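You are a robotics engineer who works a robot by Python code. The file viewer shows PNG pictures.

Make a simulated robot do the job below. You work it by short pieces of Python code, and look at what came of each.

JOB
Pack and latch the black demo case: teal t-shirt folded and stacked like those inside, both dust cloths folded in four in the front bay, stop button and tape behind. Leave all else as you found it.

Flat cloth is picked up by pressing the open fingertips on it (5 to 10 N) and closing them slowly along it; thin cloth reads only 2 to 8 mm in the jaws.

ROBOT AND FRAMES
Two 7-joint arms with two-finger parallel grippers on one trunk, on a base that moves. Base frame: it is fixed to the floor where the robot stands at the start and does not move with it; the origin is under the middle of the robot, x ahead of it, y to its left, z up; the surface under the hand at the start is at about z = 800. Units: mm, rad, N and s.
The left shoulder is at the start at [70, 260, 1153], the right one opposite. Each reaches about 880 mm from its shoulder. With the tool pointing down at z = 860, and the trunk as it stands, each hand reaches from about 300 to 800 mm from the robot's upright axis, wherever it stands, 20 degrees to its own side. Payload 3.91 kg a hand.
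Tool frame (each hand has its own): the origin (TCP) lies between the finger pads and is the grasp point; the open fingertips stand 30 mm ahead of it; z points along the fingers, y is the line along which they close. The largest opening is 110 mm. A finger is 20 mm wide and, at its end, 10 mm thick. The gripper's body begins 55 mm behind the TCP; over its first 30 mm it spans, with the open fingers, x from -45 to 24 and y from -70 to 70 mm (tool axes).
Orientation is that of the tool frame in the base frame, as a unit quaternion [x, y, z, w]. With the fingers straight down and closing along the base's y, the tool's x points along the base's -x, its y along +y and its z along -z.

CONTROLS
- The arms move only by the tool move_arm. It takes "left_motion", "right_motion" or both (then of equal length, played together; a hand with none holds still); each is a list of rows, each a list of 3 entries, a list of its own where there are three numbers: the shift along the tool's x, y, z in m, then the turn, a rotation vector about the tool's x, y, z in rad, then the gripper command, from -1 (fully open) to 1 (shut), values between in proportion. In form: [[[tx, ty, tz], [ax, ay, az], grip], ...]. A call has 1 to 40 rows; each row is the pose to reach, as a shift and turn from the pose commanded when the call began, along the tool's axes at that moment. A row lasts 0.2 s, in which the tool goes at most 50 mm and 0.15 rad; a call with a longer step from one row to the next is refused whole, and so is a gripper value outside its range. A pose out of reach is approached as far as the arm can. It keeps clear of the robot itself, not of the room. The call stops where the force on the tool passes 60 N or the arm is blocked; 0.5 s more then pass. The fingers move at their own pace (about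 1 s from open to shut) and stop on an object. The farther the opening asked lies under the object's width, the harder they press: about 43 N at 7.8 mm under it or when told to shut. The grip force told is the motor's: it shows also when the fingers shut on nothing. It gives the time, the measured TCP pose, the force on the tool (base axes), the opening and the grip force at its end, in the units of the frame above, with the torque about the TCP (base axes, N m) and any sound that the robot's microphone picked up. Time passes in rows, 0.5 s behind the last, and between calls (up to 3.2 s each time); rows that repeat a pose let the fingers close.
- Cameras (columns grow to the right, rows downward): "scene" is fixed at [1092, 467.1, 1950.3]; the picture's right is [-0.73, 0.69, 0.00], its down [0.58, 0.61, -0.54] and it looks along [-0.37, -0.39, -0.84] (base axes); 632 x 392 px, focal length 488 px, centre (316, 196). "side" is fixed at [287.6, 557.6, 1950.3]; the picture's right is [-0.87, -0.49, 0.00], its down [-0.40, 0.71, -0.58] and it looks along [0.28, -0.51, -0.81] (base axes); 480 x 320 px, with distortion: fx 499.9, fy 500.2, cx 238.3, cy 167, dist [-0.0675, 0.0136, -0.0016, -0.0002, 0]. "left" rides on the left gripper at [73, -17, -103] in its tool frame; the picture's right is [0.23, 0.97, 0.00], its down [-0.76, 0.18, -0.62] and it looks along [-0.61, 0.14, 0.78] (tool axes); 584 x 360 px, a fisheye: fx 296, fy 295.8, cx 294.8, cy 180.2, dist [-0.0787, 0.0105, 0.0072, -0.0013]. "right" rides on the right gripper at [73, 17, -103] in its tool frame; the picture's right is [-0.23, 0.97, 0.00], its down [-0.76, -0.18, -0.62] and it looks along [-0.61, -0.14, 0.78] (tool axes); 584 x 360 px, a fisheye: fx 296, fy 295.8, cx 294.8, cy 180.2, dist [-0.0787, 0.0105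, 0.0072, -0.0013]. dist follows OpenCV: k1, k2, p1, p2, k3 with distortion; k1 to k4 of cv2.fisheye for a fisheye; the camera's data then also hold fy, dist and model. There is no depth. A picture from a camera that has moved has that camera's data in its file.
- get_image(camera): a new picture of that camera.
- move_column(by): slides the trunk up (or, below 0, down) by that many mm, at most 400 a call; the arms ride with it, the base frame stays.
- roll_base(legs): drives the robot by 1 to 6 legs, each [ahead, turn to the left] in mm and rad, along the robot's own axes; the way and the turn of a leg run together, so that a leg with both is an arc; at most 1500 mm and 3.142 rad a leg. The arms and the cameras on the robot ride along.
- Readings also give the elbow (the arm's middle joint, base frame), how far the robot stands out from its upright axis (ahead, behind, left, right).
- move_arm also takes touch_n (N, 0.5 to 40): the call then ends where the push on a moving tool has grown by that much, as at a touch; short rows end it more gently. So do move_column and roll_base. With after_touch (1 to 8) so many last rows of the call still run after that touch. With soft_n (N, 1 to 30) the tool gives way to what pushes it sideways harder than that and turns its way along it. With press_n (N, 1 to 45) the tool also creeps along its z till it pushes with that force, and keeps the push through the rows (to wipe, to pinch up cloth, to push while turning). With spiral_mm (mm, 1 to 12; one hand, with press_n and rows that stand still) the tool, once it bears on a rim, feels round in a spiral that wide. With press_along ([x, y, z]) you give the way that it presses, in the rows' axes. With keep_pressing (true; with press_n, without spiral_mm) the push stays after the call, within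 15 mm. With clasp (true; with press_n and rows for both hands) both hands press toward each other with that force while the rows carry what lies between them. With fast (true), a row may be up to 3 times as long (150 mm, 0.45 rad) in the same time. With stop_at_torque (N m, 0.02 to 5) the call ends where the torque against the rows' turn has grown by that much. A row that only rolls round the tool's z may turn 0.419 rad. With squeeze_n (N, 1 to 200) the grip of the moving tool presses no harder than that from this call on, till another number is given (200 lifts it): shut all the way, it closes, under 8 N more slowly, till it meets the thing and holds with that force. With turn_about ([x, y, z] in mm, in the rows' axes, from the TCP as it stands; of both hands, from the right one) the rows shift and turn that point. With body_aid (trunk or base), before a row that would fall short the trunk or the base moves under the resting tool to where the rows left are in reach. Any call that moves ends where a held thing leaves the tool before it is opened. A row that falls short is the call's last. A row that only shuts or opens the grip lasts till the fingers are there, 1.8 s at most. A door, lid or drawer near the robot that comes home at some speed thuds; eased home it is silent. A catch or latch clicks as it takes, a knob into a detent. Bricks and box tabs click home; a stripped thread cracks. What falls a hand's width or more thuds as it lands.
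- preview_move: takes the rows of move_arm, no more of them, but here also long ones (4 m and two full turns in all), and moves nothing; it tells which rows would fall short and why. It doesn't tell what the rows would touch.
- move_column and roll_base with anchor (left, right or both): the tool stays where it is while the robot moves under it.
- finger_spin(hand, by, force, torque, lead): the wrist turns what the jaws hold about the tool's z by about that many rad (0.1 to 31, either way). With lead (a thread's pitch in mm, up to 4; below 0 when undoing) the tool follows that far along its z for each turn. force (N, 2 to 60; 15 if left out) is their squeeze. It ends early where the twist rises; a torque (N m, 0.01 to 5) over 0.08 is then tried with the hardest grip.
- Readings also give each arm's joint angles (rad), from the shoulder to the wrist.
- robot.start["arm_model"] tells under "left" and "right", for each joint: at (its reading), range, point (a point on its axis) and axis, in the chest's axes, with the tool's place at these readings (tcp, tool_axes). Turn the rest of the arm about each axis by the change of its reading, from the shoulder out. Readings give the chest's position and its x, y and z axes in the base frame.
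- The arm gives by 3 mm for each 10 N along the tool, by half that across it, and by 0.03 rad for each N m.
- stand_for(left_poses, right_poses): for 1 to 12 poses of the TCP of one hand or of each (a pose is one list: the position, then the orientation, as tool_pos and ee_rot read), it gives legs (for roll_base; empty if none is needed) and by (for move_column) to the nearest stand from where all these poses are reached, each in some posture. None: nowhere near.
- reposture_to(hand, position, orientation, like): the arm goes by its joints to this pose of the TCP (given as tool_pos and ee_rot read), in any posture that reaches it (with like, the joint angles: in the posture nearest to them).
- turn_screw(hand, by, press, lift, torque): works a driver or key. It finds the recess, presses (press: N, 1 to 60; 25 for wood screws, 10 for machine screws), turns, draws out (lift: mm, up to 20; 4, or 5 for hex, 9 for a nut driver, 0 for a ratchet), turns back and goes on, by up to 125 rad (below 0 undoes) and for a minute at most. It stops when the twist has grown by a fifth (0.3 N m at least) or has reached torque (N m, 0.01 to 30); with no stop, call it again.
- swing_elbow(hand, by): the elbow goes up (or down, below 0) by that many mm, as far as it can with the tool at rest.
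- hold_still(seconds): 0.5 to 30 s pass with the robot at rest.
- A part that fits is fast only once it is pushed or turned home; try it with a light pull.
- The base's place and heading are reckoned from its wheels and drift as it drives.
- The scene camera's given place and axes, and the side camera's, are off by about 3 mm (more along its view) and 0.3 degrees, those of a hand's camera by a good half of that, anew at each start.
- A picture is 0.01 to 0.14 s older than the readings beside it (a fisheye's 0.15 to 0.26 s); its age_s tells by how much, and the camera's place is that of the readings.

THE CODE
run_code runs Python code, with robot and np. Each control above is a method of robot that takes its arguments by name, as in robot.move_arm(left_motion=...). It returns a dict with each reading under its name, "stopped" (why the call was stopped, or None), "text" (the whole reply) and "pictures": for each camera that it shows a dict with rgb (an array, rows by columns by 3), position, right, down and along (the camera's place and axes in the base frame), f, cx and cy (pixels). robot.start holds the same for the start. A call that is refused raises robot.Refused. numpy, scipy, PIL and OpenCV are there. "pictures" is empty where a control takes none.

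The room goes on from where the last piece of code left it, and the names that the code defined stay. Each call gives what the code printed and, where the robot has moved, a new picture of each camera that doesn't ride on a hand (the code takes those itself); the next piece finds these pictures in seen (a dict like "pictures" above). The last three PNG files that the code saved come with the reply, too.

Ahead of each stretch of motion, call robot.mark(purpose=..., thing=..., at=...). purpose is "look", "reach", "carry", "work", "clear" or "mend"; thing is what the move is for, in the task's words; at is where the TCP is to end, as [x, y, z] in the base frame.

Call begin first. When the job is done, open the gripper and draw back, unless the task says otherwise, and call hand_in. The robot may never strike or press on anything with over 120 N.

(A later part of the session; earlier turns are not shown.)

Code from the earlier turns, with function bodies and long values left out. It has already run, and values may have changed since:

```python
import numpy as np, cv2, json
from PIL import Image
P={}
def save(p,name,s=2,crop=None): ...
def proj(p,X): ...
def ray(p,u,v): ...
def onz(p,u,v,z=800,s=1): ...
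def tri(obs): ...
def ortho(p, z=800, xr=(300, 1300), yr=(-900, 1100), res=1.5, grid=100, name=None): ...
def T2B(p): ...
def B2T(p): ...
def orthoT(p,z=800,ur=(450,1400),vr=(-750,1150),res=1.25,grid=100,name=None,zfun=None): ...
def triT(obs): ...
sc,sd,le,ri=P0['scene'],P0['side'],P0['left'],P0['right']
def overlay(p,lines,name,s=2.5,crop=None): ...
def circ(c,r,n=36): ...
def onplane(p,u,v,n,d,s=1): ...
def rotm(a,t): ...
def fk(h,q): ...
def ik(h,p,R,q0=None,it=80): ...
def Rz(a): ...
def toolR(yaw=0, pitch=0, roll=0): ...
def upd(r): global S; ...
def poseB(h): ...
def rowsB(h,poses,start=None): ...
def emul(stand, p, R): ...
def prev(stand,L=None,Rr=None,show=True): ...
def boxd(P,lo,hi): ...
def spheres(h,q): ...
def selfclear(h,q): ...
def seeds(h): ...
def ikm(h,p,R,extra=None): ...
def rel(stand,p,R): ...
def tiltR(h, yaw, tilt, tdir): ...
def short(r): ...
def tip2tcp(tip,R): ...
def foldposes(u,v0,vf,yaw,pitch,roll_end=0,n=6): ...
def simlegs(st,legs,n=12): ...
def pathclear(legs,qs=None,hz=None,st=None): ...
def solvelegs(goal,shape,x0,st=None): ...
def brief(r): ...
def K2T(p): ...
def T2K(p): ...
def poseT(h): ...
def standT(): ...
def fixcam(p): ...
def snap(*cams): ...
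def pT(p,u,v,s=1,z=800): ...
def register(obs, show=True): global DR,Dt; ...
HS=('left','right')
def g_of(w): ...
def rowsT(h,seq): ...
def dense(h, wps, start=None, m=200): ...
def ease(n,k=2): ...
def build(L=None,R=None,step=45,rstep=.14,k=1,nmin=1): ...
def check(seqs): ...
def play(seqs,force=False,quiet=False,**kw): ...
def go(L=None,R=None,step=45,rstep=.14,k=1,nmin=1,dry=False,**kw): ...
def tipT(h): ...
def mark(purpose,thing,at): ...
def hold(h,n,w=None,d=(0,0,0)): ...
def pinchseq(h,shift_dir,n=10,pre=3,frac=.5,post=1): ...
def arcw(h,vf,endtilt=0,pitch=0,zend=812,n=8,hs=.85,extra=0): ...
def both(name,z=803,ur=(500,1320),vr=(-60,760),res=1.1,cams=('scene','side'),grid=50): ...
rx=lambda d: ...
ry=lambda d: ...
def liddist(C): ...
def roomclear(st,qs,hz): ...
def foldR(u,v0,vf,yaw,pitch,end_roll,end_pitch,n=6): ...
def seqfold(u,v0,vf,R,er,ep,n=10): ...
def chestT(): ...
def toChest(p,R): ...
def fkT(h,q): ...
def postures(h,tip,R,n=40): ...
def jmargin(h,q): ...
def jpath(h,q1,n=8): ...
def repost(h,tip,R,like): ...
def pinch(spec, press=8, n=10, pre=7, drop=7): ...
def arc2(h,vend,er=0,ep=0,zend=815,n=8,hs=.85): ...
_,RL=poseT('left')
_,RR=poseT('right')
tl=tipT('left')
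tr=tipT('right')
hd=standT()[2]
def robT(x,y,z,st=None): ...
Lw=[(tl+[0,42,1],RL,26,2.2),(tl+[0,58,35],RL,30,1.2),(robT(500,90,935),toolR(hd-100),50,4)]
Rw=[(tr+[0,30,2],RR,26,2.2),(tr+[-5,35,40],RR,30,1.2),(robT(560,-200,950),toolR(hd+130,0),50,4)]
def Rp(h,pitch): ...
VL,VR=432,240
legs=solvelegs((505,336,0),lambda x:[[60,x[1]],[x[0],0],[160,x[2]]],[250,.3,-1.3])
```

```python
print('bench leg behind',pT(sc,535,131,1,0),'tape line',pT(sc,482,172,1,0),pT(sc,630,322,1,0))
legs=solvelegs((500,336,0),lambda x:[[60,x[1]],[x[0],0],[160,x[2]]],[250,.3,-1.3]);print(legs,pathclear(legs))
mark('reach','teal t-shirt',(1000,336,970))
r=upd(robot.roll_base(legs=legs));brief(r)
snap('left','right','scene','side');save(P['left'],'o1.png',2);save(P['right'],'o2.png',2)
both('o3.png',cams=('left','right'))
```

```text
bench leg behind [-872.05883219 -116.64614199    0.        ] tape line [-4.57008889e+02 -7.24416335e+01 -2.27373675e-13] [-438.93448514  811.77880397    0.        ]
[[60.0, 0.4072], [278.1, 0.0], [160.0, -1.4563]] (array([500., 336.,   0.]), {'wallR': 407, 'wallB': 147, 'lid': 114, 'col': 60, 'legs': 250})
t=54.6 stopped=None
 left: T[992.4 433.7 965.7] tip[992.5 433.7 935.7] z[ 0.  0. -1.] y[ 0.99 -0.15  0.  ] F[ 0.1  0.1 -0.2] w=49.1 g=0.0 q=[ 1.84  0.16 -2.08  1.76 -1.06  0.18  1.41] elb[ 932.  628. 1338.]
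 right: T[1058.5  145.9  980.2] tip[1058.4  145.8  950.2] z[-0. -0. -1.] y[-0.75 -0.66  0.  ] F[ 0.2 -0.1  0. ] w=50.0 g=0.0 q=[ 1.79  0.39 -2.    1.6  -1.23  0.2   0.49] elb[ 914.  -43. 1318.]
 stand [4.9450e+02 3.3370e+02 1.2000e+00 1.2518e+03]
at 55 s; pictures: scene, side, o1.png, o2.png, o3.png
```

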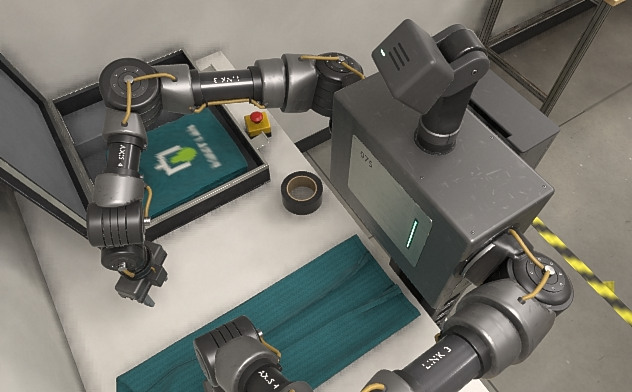

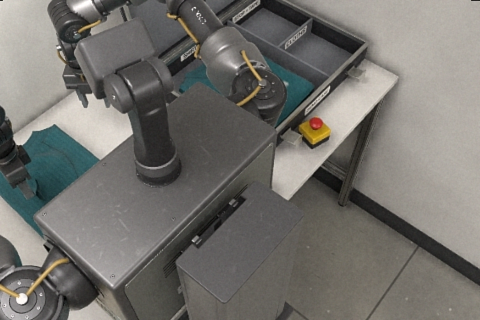

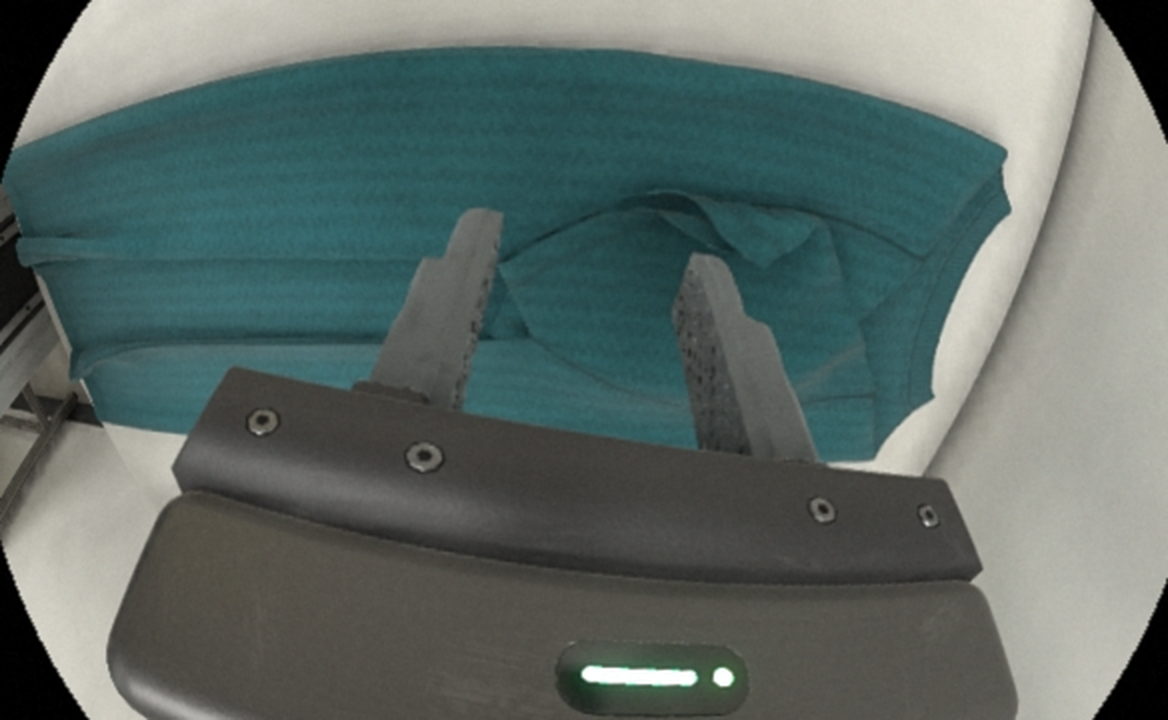

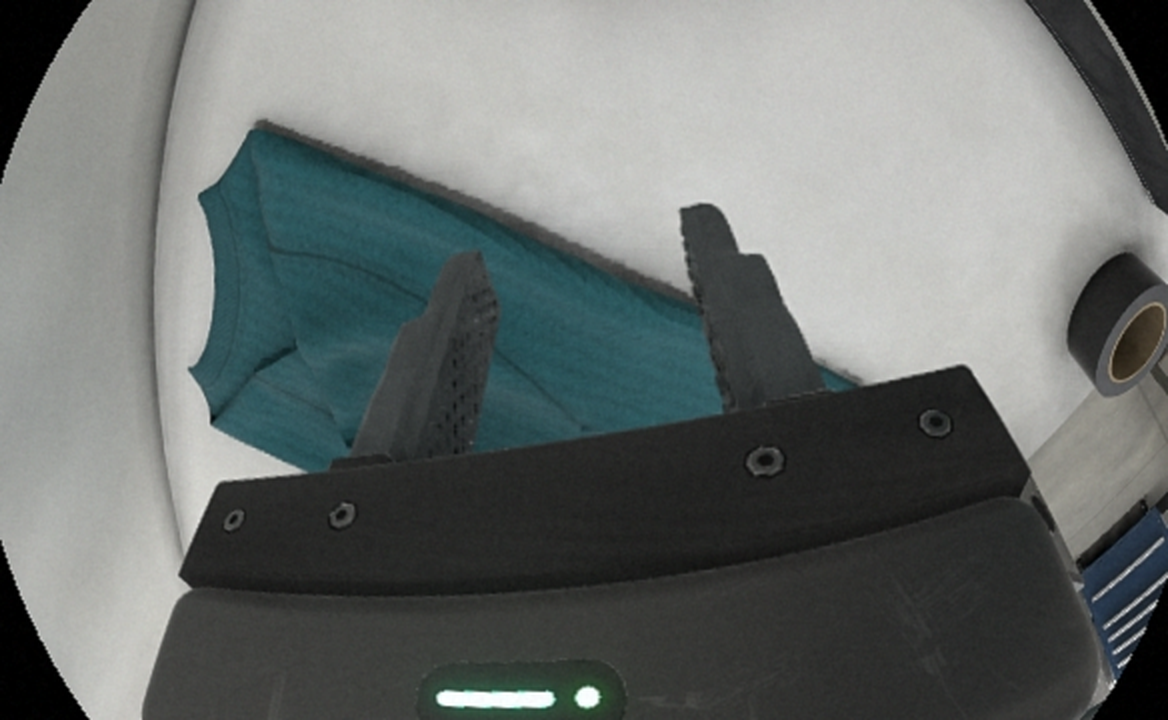

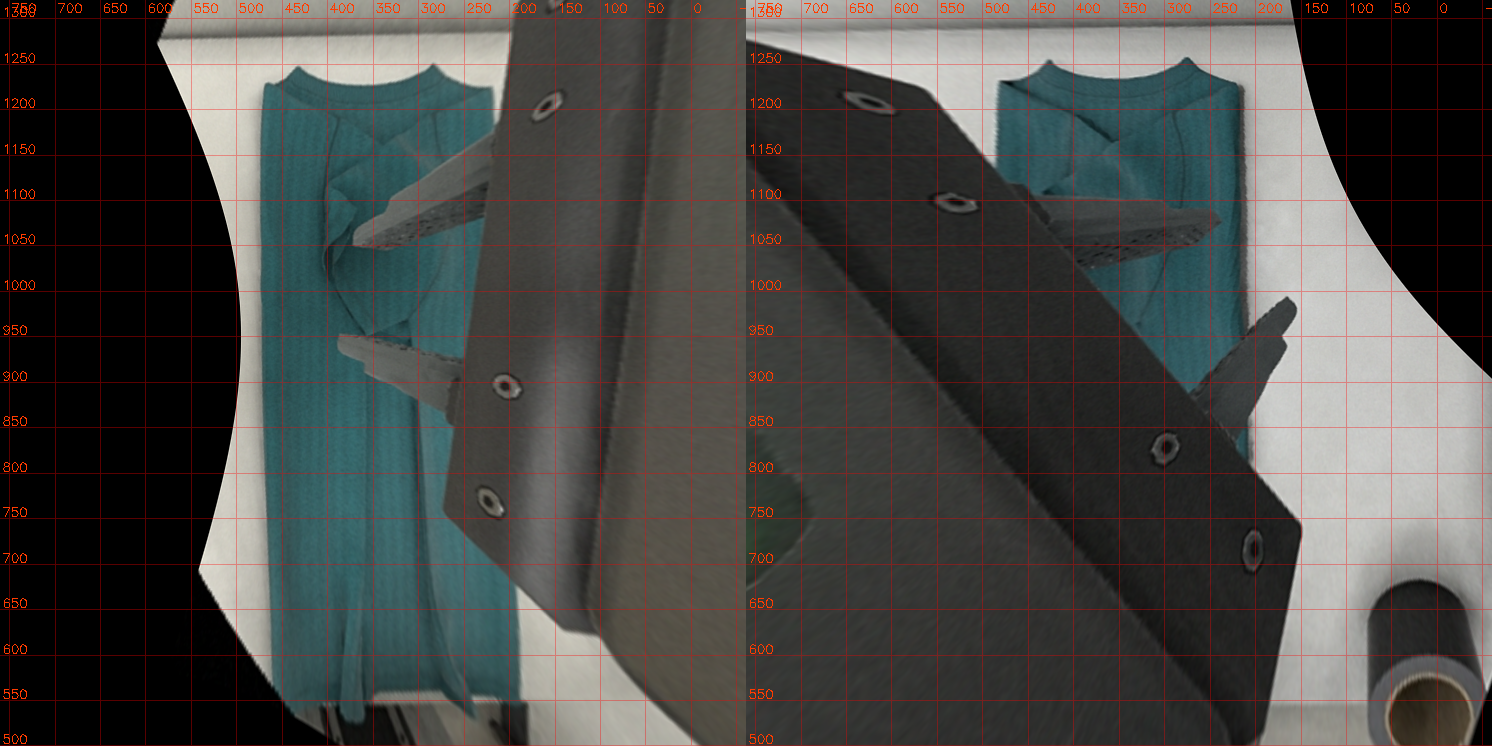

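```python
L_,R_=P['left'],P['right']
register([(pT(L_,1012,211,2,803),1266,419),(pT(L_,935,398,2,803),1266,266),(pT(R_,198,195,2,803),1266,266),(pT(R_,188,368,2,803),1266,419),
 (pT(L_,1095,20,2),1299,None),(pT(L_,935,460,2),1299,None),(pT(L_,160,433,2,803),None,198),(pT(L_,100,120,2,808),None,464),(pT(R_,190,20,2),1299,None),(pT(R_,175,520,2),1299,None)])
Lw=[((1170,440,880),ry(8)@toolR(-165),40),((1216,441,818),Rp('left',11),40)]
Rw=[((1180,215,880),ry(8)@toolR(170),40),((1216,232,818),Rp('right',11),40)]
mark('reach','teal t-shirt',(1210,441,848))
go(Lw,Rw,step=40)
snap('left','right')
a=orthoT(P['left'],z=805,ur=(1100,1300),vr=(330,560),res=.35,grid=20);b=orthoT(P['right'],z=805,ur=(1100,1300),vr=(110,340),res=.35,grid=20)
Image.fromarray(np.hstack([a,b])).save('o3.png');save(P['left'],'o1.png',2);save(P['right'],'o2.png',2)
```

```text
shift [9.7 7.6] deg -1.38 res [-5.4  3.3 -5.7  6.6 -0.6 -1.9 -0.  -3.7  0.2  0.8 -5.5  1.2  1.7  8.9] stand [ 5.0420e+02  3.4140e+02 -1.0000e-01  1.2518e+03]
t=57.5 stopped=None
 left: T[1209.6  441.5  846.3] tip[1215.2  441.5  816.8] z[ 0.19  0.   -0.98] y[-0. -1. -0.] F[-0.1 -0.1  0. ] w=40.2 g=0.0 q=[ 1.44 -0.17 -2.35  0.47 -0.91  0.43 -0.65] elb[ 926.  511. 1180.]
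 right: T[1209.6  232.6  847. ] tip[1215.3  232.7  817.6] z[ 0.19  0.   -0.98] y[ 0. -1. -0.] F[-0.7  0.5 -0.2] w=38.9 g=0.2 q=[ 1.45 -0.14 -2.33  0.53 -0.89  0.39 -0.64] elb[ 928.  151. 1186.]
 stand [ 5.0420e+02  3.4090e+02 -1.0000e-01  1.2511e+03]
 left joints allow a turn about the tool's z of: [2.618, -3.84]
 right joints allow a turn about the tool's z of: [3.84, -2.618]
at 58 s; pictures: scene, side, o3.png, o1.png, o2.png
```

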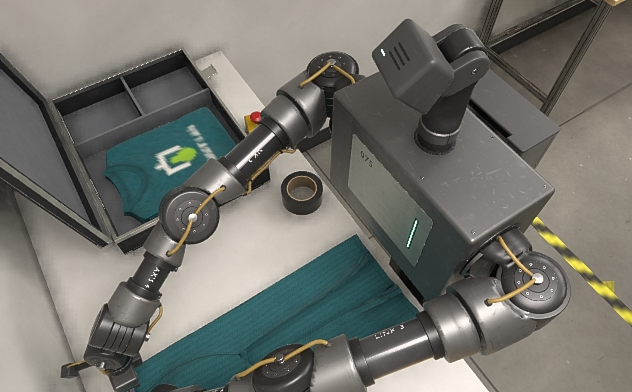

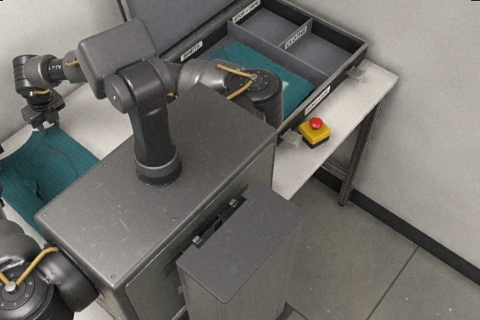

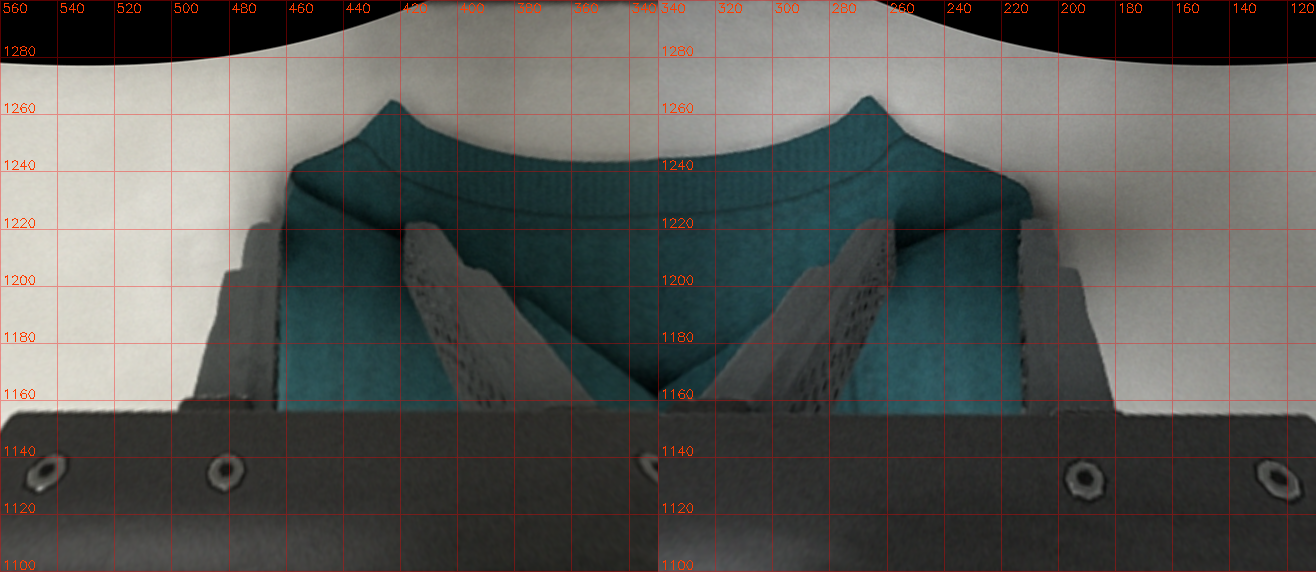

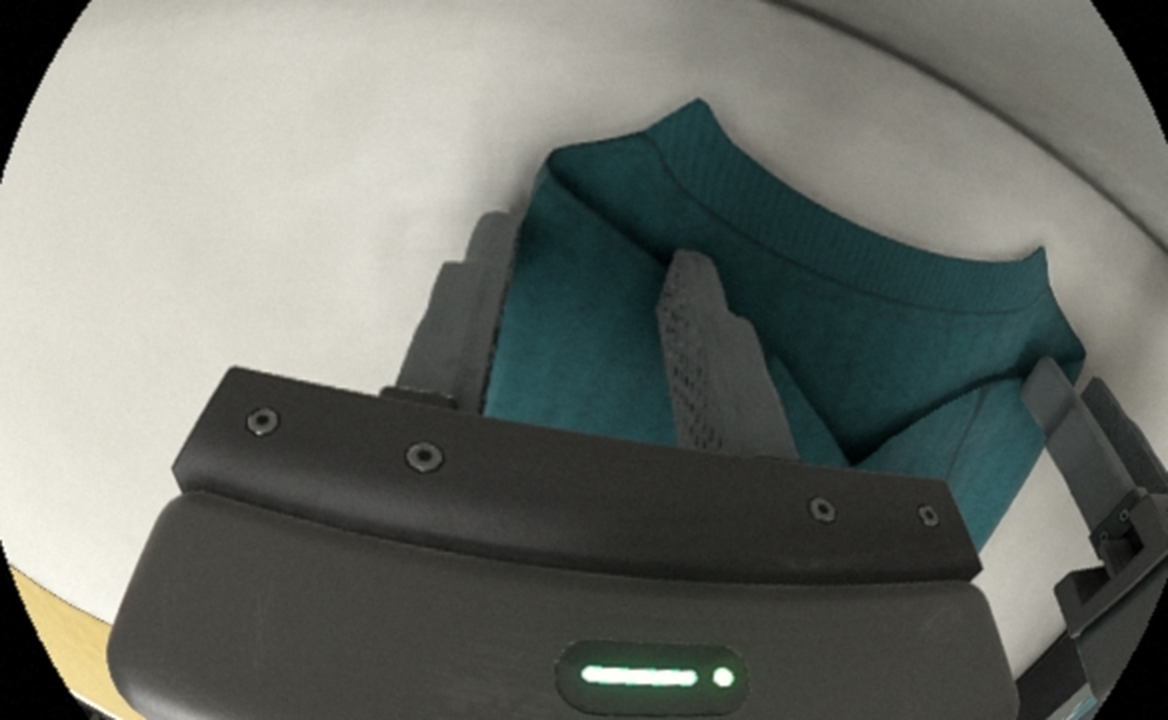

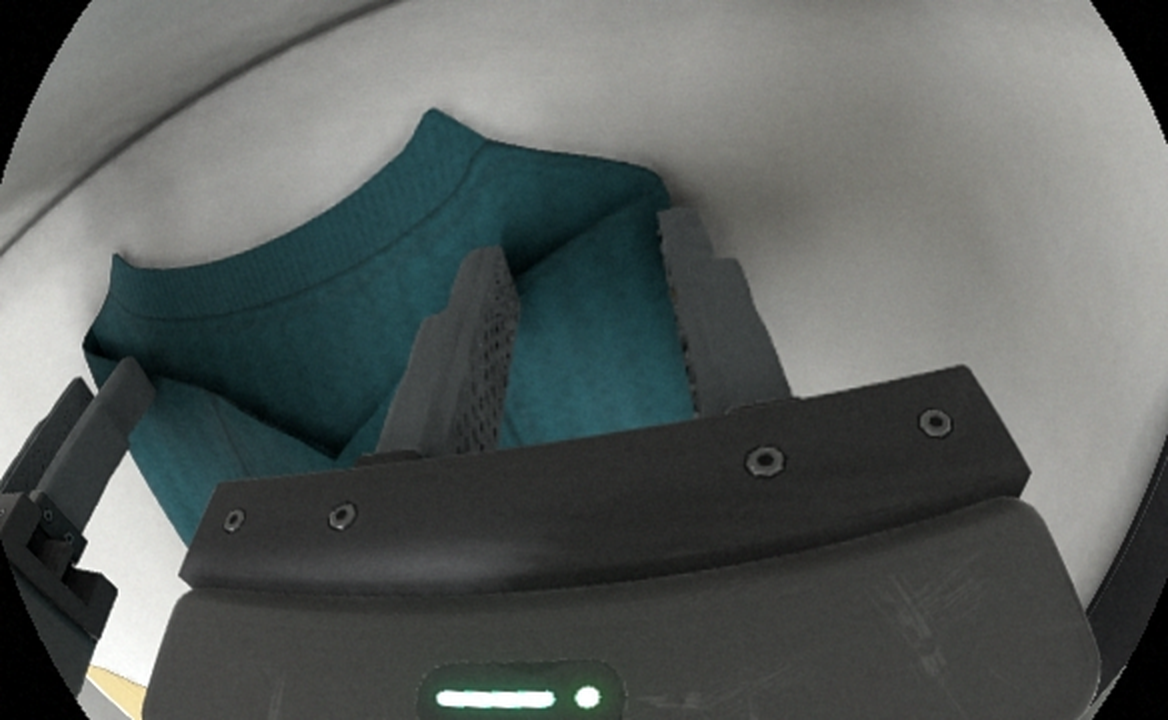

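```python
def pinch2(spec,press=8,n=8,pre=7,wlast=12):
    # spec: hand -> (tip target, R, opening, direction of the resting finger, fraction)
    s={}
    for h,(tip,R,w0,sd_,frac) in spec.items():
        p0,Ra=poseT(h);p1=tip2tcp(tip,R);d=np.array(sd_,float)*frac
        pm=p1.copy();pm[2]=(p0[2]*2+p1[2])/3
        ws=np.linspace(w0,wlast,n+1)[1:]
        s[h]=[(pm,R,w0)]+[(p1,R,w0)]*pre+[(p1+d*(w0-w),R,w) for w in ws]+[(p1+d*(w0-6),R,0)]*2
    return play(s,press_n=press)
mark('work','teal t-shirt',(1217,430,832))
pinch2({'left':((1224,444,810),Rp('left',14),37,(0,-1,0),.45),'right':((1223,225,810),Rp('right',14),37,(0,1,0),.45)},n=6)
snap('left','right');
def zoom(name,box=(190,20,400,190),s=3.6,cams=HS):
    Image.fromarray(np.hstack([np.array(Image.fromarray(P[c]['rgb'][box[1]:box[3],box[0]:box[2]]).resize((int((box[2]-box[0])*s),int((box[3]-box[1])*s)),Image.LANCZOS)) for c in cams])).save(name)
zoom('o1.png')
```

```text
t=60.9 stopped=None
 left: T[1220.5  429.7  834.3] tip[1228.   429.8  805.3] z[ 0.25  0.   -0.97] y[ 0. -1. -0.] F[-0.9  1.8  8.1] w=6.2 g=17.2 q=[ 1.37 -0.24 -2.44  0.33 -0.83  0.47 -0.61] elb[ 914.  489. 1155.]
 right: T[1218.5  237.5  834.1] tip[1226.   237.3  805. ] z[ 0.25 -0.01 -0.97] y[ 0.   -1.    0.01] F[-0.2 -1.2  8. ] w=4.3 g=10.7 q=[ 1.4  -0.18 -2.38  0.42 -0.84  0.39 -0.64] elb[ 920.  167. 1165.]
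 stand [ 5.0190e+02  3.4040e+02 -1.0000e-01  1.2511e+03]
 left joints allow a turn about the tool's z of: [2.443, -3.665]
 right joints allow a turn about the tool's z of: [3.665, -2.443]
at 61 s; pictures: scene, side, o1.png
```

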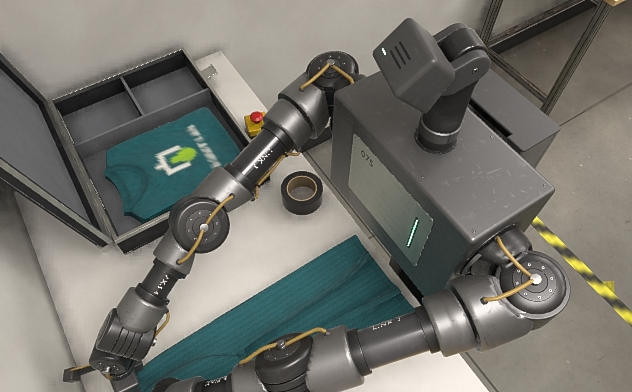

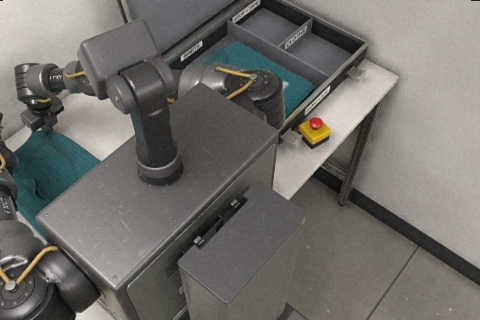

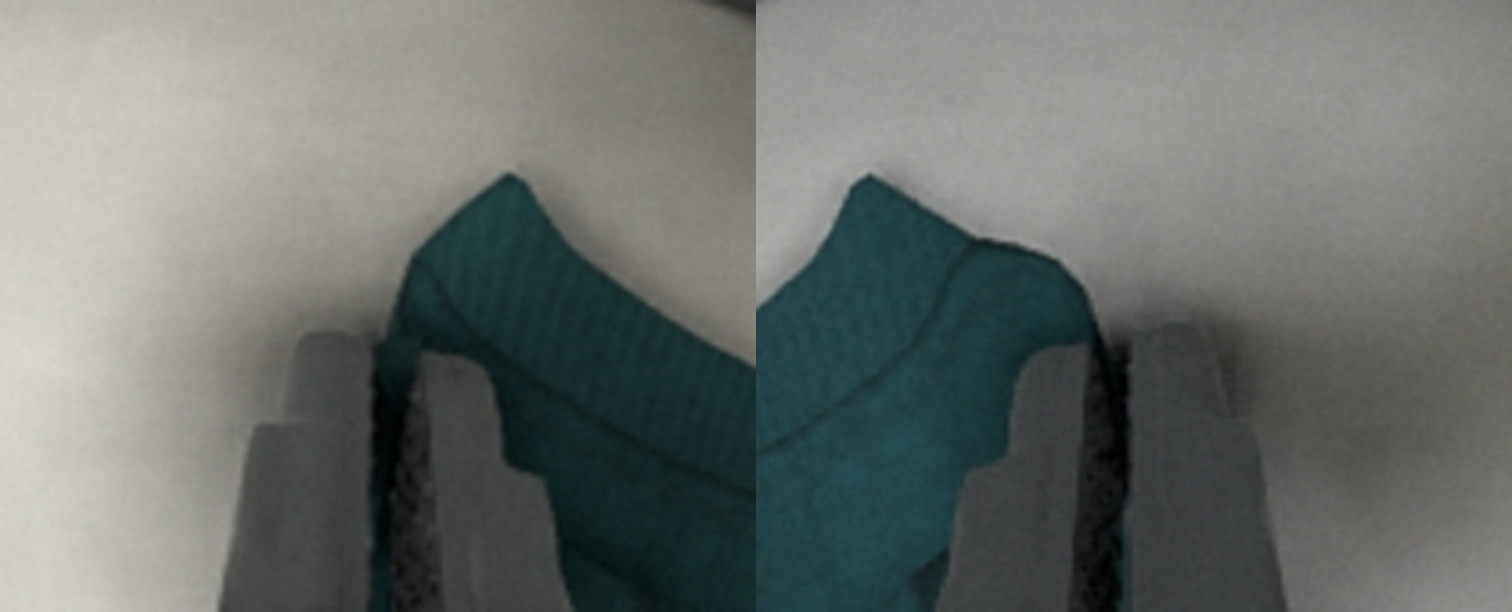

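```python
def halfw(h,ride,inw,phase):
    sg=1 if h=='left' else -1;v=tv[h];Y=lambda f:Rz(np.radians(-sg*inw*f))
    if phase==1: return [((1218,v,860),Rp(h,18),0),((1195,v,925),Y(.15)@Rp(h,28),0),((1148,v,975),Y(.3)@Rp(h,40),0)]
    return [((640+ride,v,930),Y(.6)@Rp(h,58),0),((605+ride,v,875),Y(.9)@Rp(h,78),0),((590+ride,v,828),Y(1)@Rp(h,92),0)]
tv={'left':tipT('left')[1]+1,'right':tipT('right')[1]-1}
for ride,inw in [(460,28),(470,22),(490,20)]:
    go(*[halfw(h,ride,inw,1)+halfw(h,ride,inw,2) for h in HS],dry=True)
```

```text
13 every row is in reach
13 every row is in reach
13 every row is in reach
at 61 s; pictures: scene, side
```

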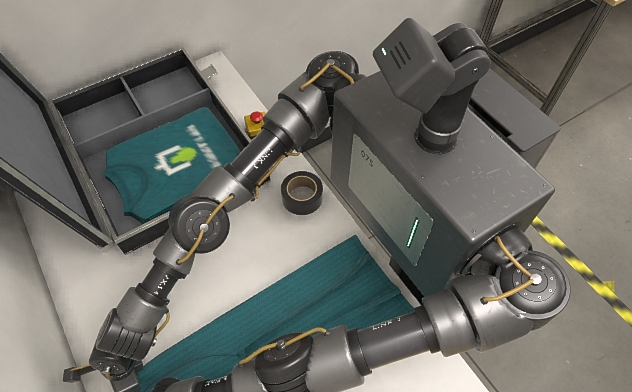

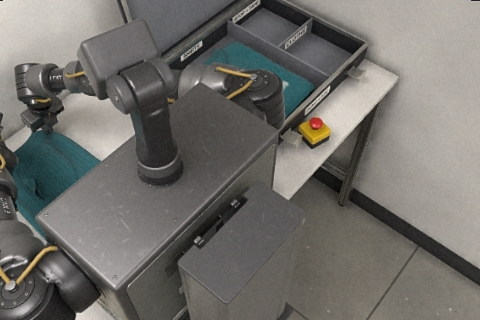

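```python
mark('work','teal t-shirt',(590,336,845))
go(*[halfw(h,480,22,1) for h in HS],step=35)
snap('left','right');save(P['left'],'o1.png',2);save(P['right'],'o2.png',2)
```

```text
t=62.8 stopped=None
 left: T[1129.4  433.6  993.9] tip[1148.4  431.2  970.9] z[ 0.64 -0.08 -0.77] y[-0.12 -0.99  0.  ] F[ 0.1 -0.3 -0.7] w=4.9 g=42.6 q=[ 1.75  0.26 -2.    1.77 -1.01 -0.58 -0.23] elb[ 933.  666. 1306.]
 right: T[1130.2  234.9  993.7] tip[1149.2  237.   970.6] z[ 0.63  0.07 -0.77] y[ 0.11 -0.99 -0.  ] F[-0.3  1.3 -0.9] w=4.1 g=9.5 q=[ 1.75  0.28 -2.    1.78 -1.   -0.58 -0.25] elb[ 928.   -2. 1306.]
 stand [ 5.0470e+02  3.4100e+02 -1.0000e-01  1.2524e+03]
 left joints allow a turn about the tool's z of: [2.967, -3.491]
 right joints allow a turn about the tool's z of: [3.491, -2.967]
at 63 s; pictures: scene, side, o1.png, o2.png
```

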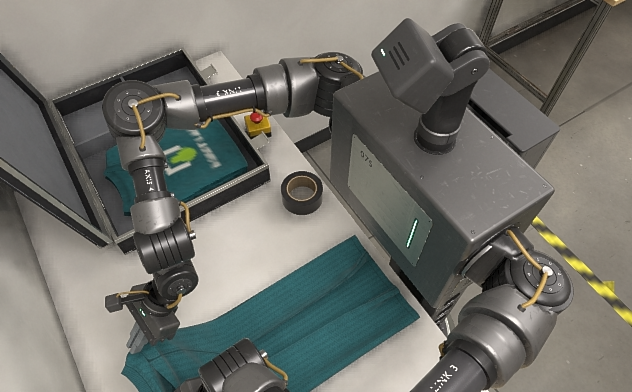

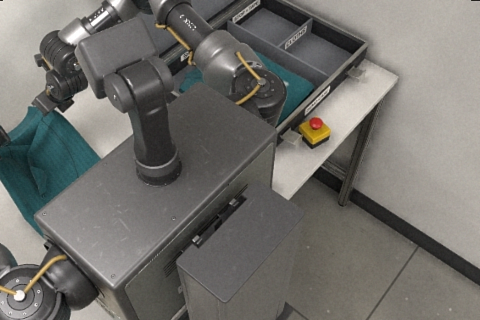

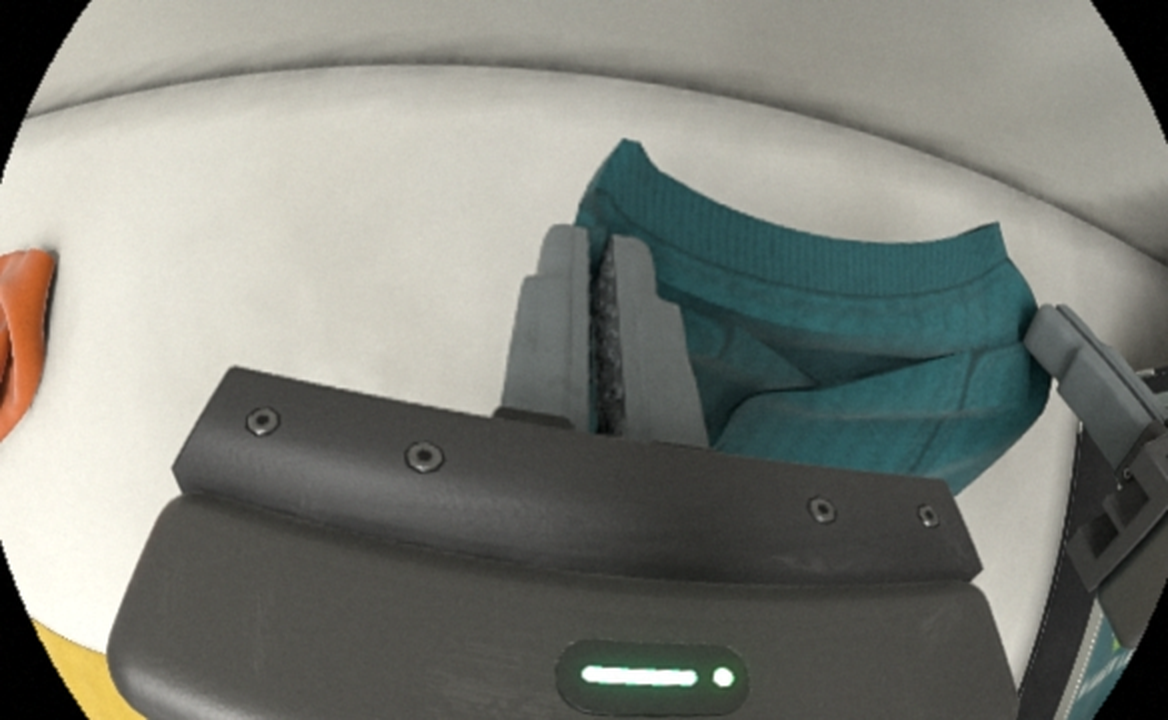

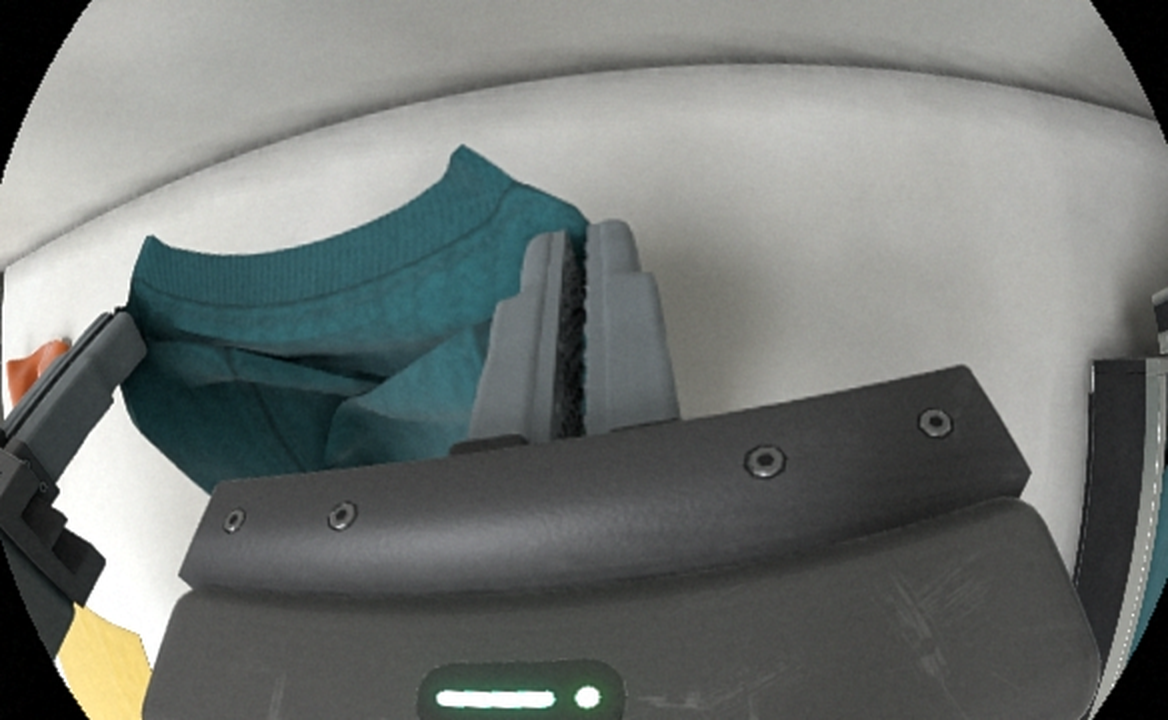

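```python
r=upd(robot.roll_base(legs=[[-475,0]]));brief(r)
snap('left','right','scene','side');save(P['left'],'o1.png',2);save(P['right'],'o2.png',2);both('o3.png')
```

```text
t=66.3 stopped=None
 left: T[654.6 434.2 992.5] tip[673.6 431.8 969.4] z[ 0.63 -0.08 -0.77] y[-0.12 -0.99  0.  ] F[ 0.  -0.1 -0.6] w=4.9 g=43.0 q=[ 1.75  0.26 -2.    1.77 -1.01 -0.58 -0.23] elb[ 458.  668. 1305.]
 right: T[655.  235.1 992.9] tip[674.  237.2 969.8] z[ 0.63  0.07 -0.77] y[ 0.11 -0.99 -0.  ] F[-0.2  1.3 -0.9] w=4.1 g=9.4 q=[ 1.75  0.28 -2.    1.78 -1.   -0.58 -0.25] elb[4.520e+02 1.000e+00 1.306e+03]
 stand [ 2.9900e+01  3.4290e+02 -3.0000e-01  1.2524e+03]
at 67 s; pictures: scene, side, o1.png, o2.png, o3.png
```

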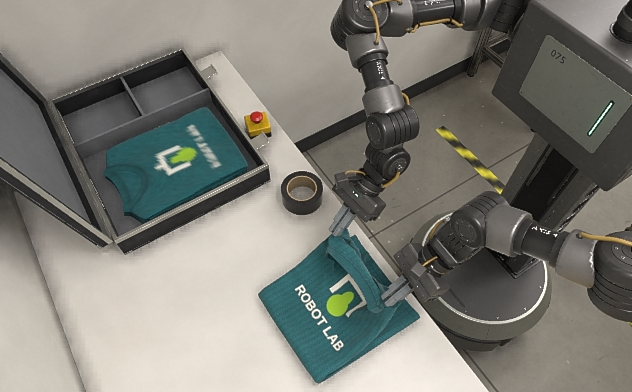

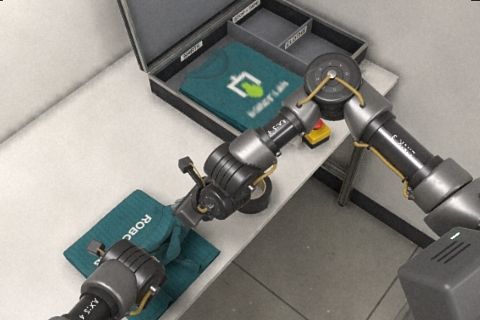

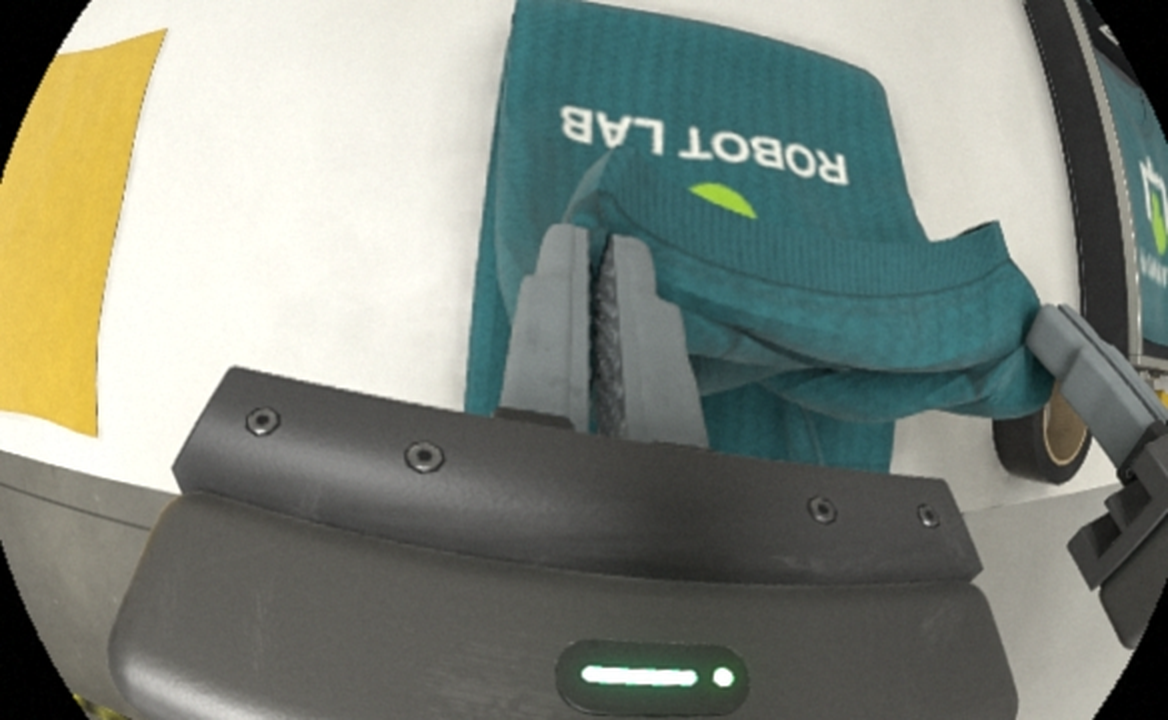

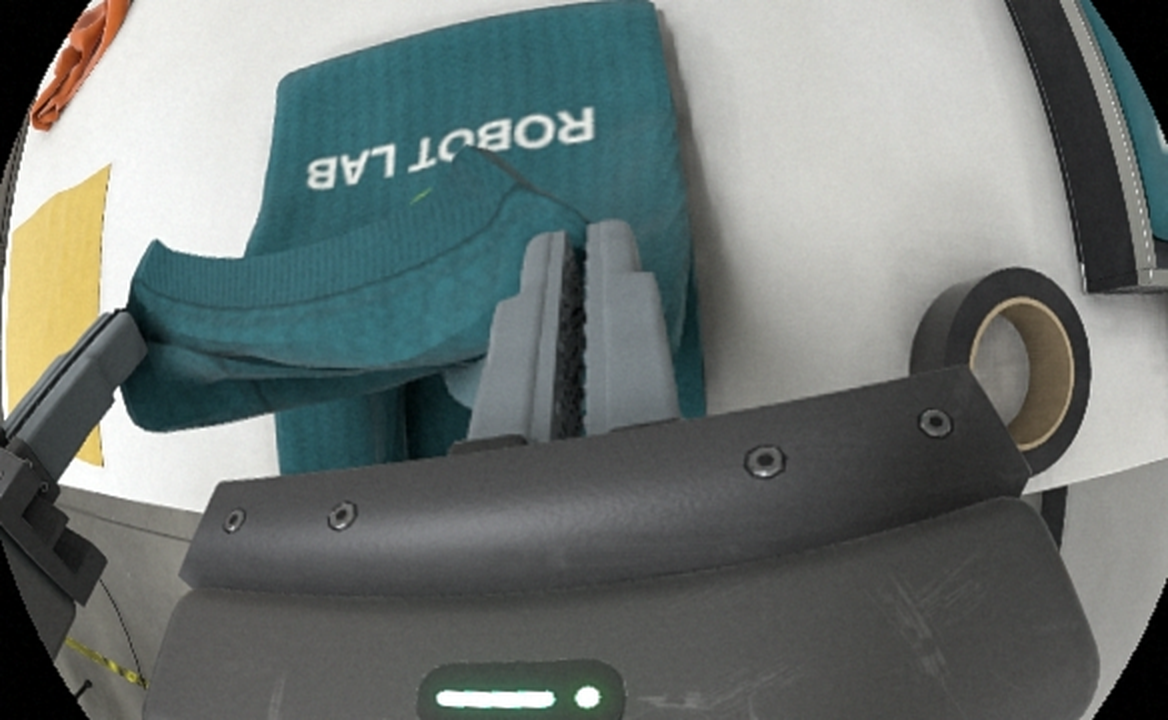

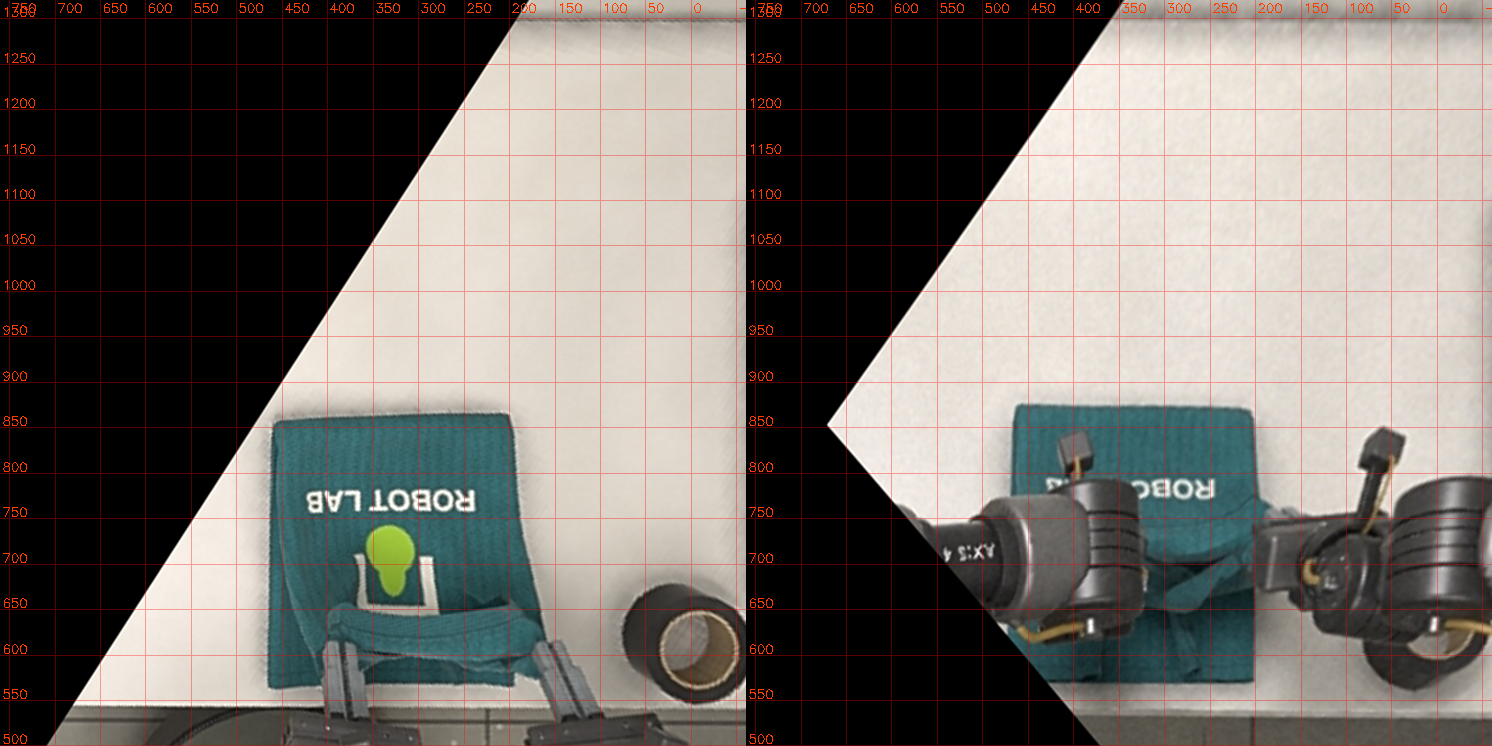

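```python
snap('left','right','scene','side')
save(P['scene'],'o1.png',7,crop=(245,200,445,392));save(P['side'],'o2.png',7,crop=(55,165,245,320))
for h in HS:
    print(h,tipT(h).round(),proj(P['scene'],T2B(tipT(h))).round(1),proj(P['side'],T2B(tipT(h))).round(1))
both('o3.png',z=815,cams=('left','right'),ur=(480,1000),vr=(-100,700))
```

```text
left [674. 432. 969.] [383.2 305. ] [111.  263.9]
right [674. 237. 970.] [331.2 235.9] [174.1 203.7]
at 67 s; pictures: o1.png, o2.png, o3.png
```

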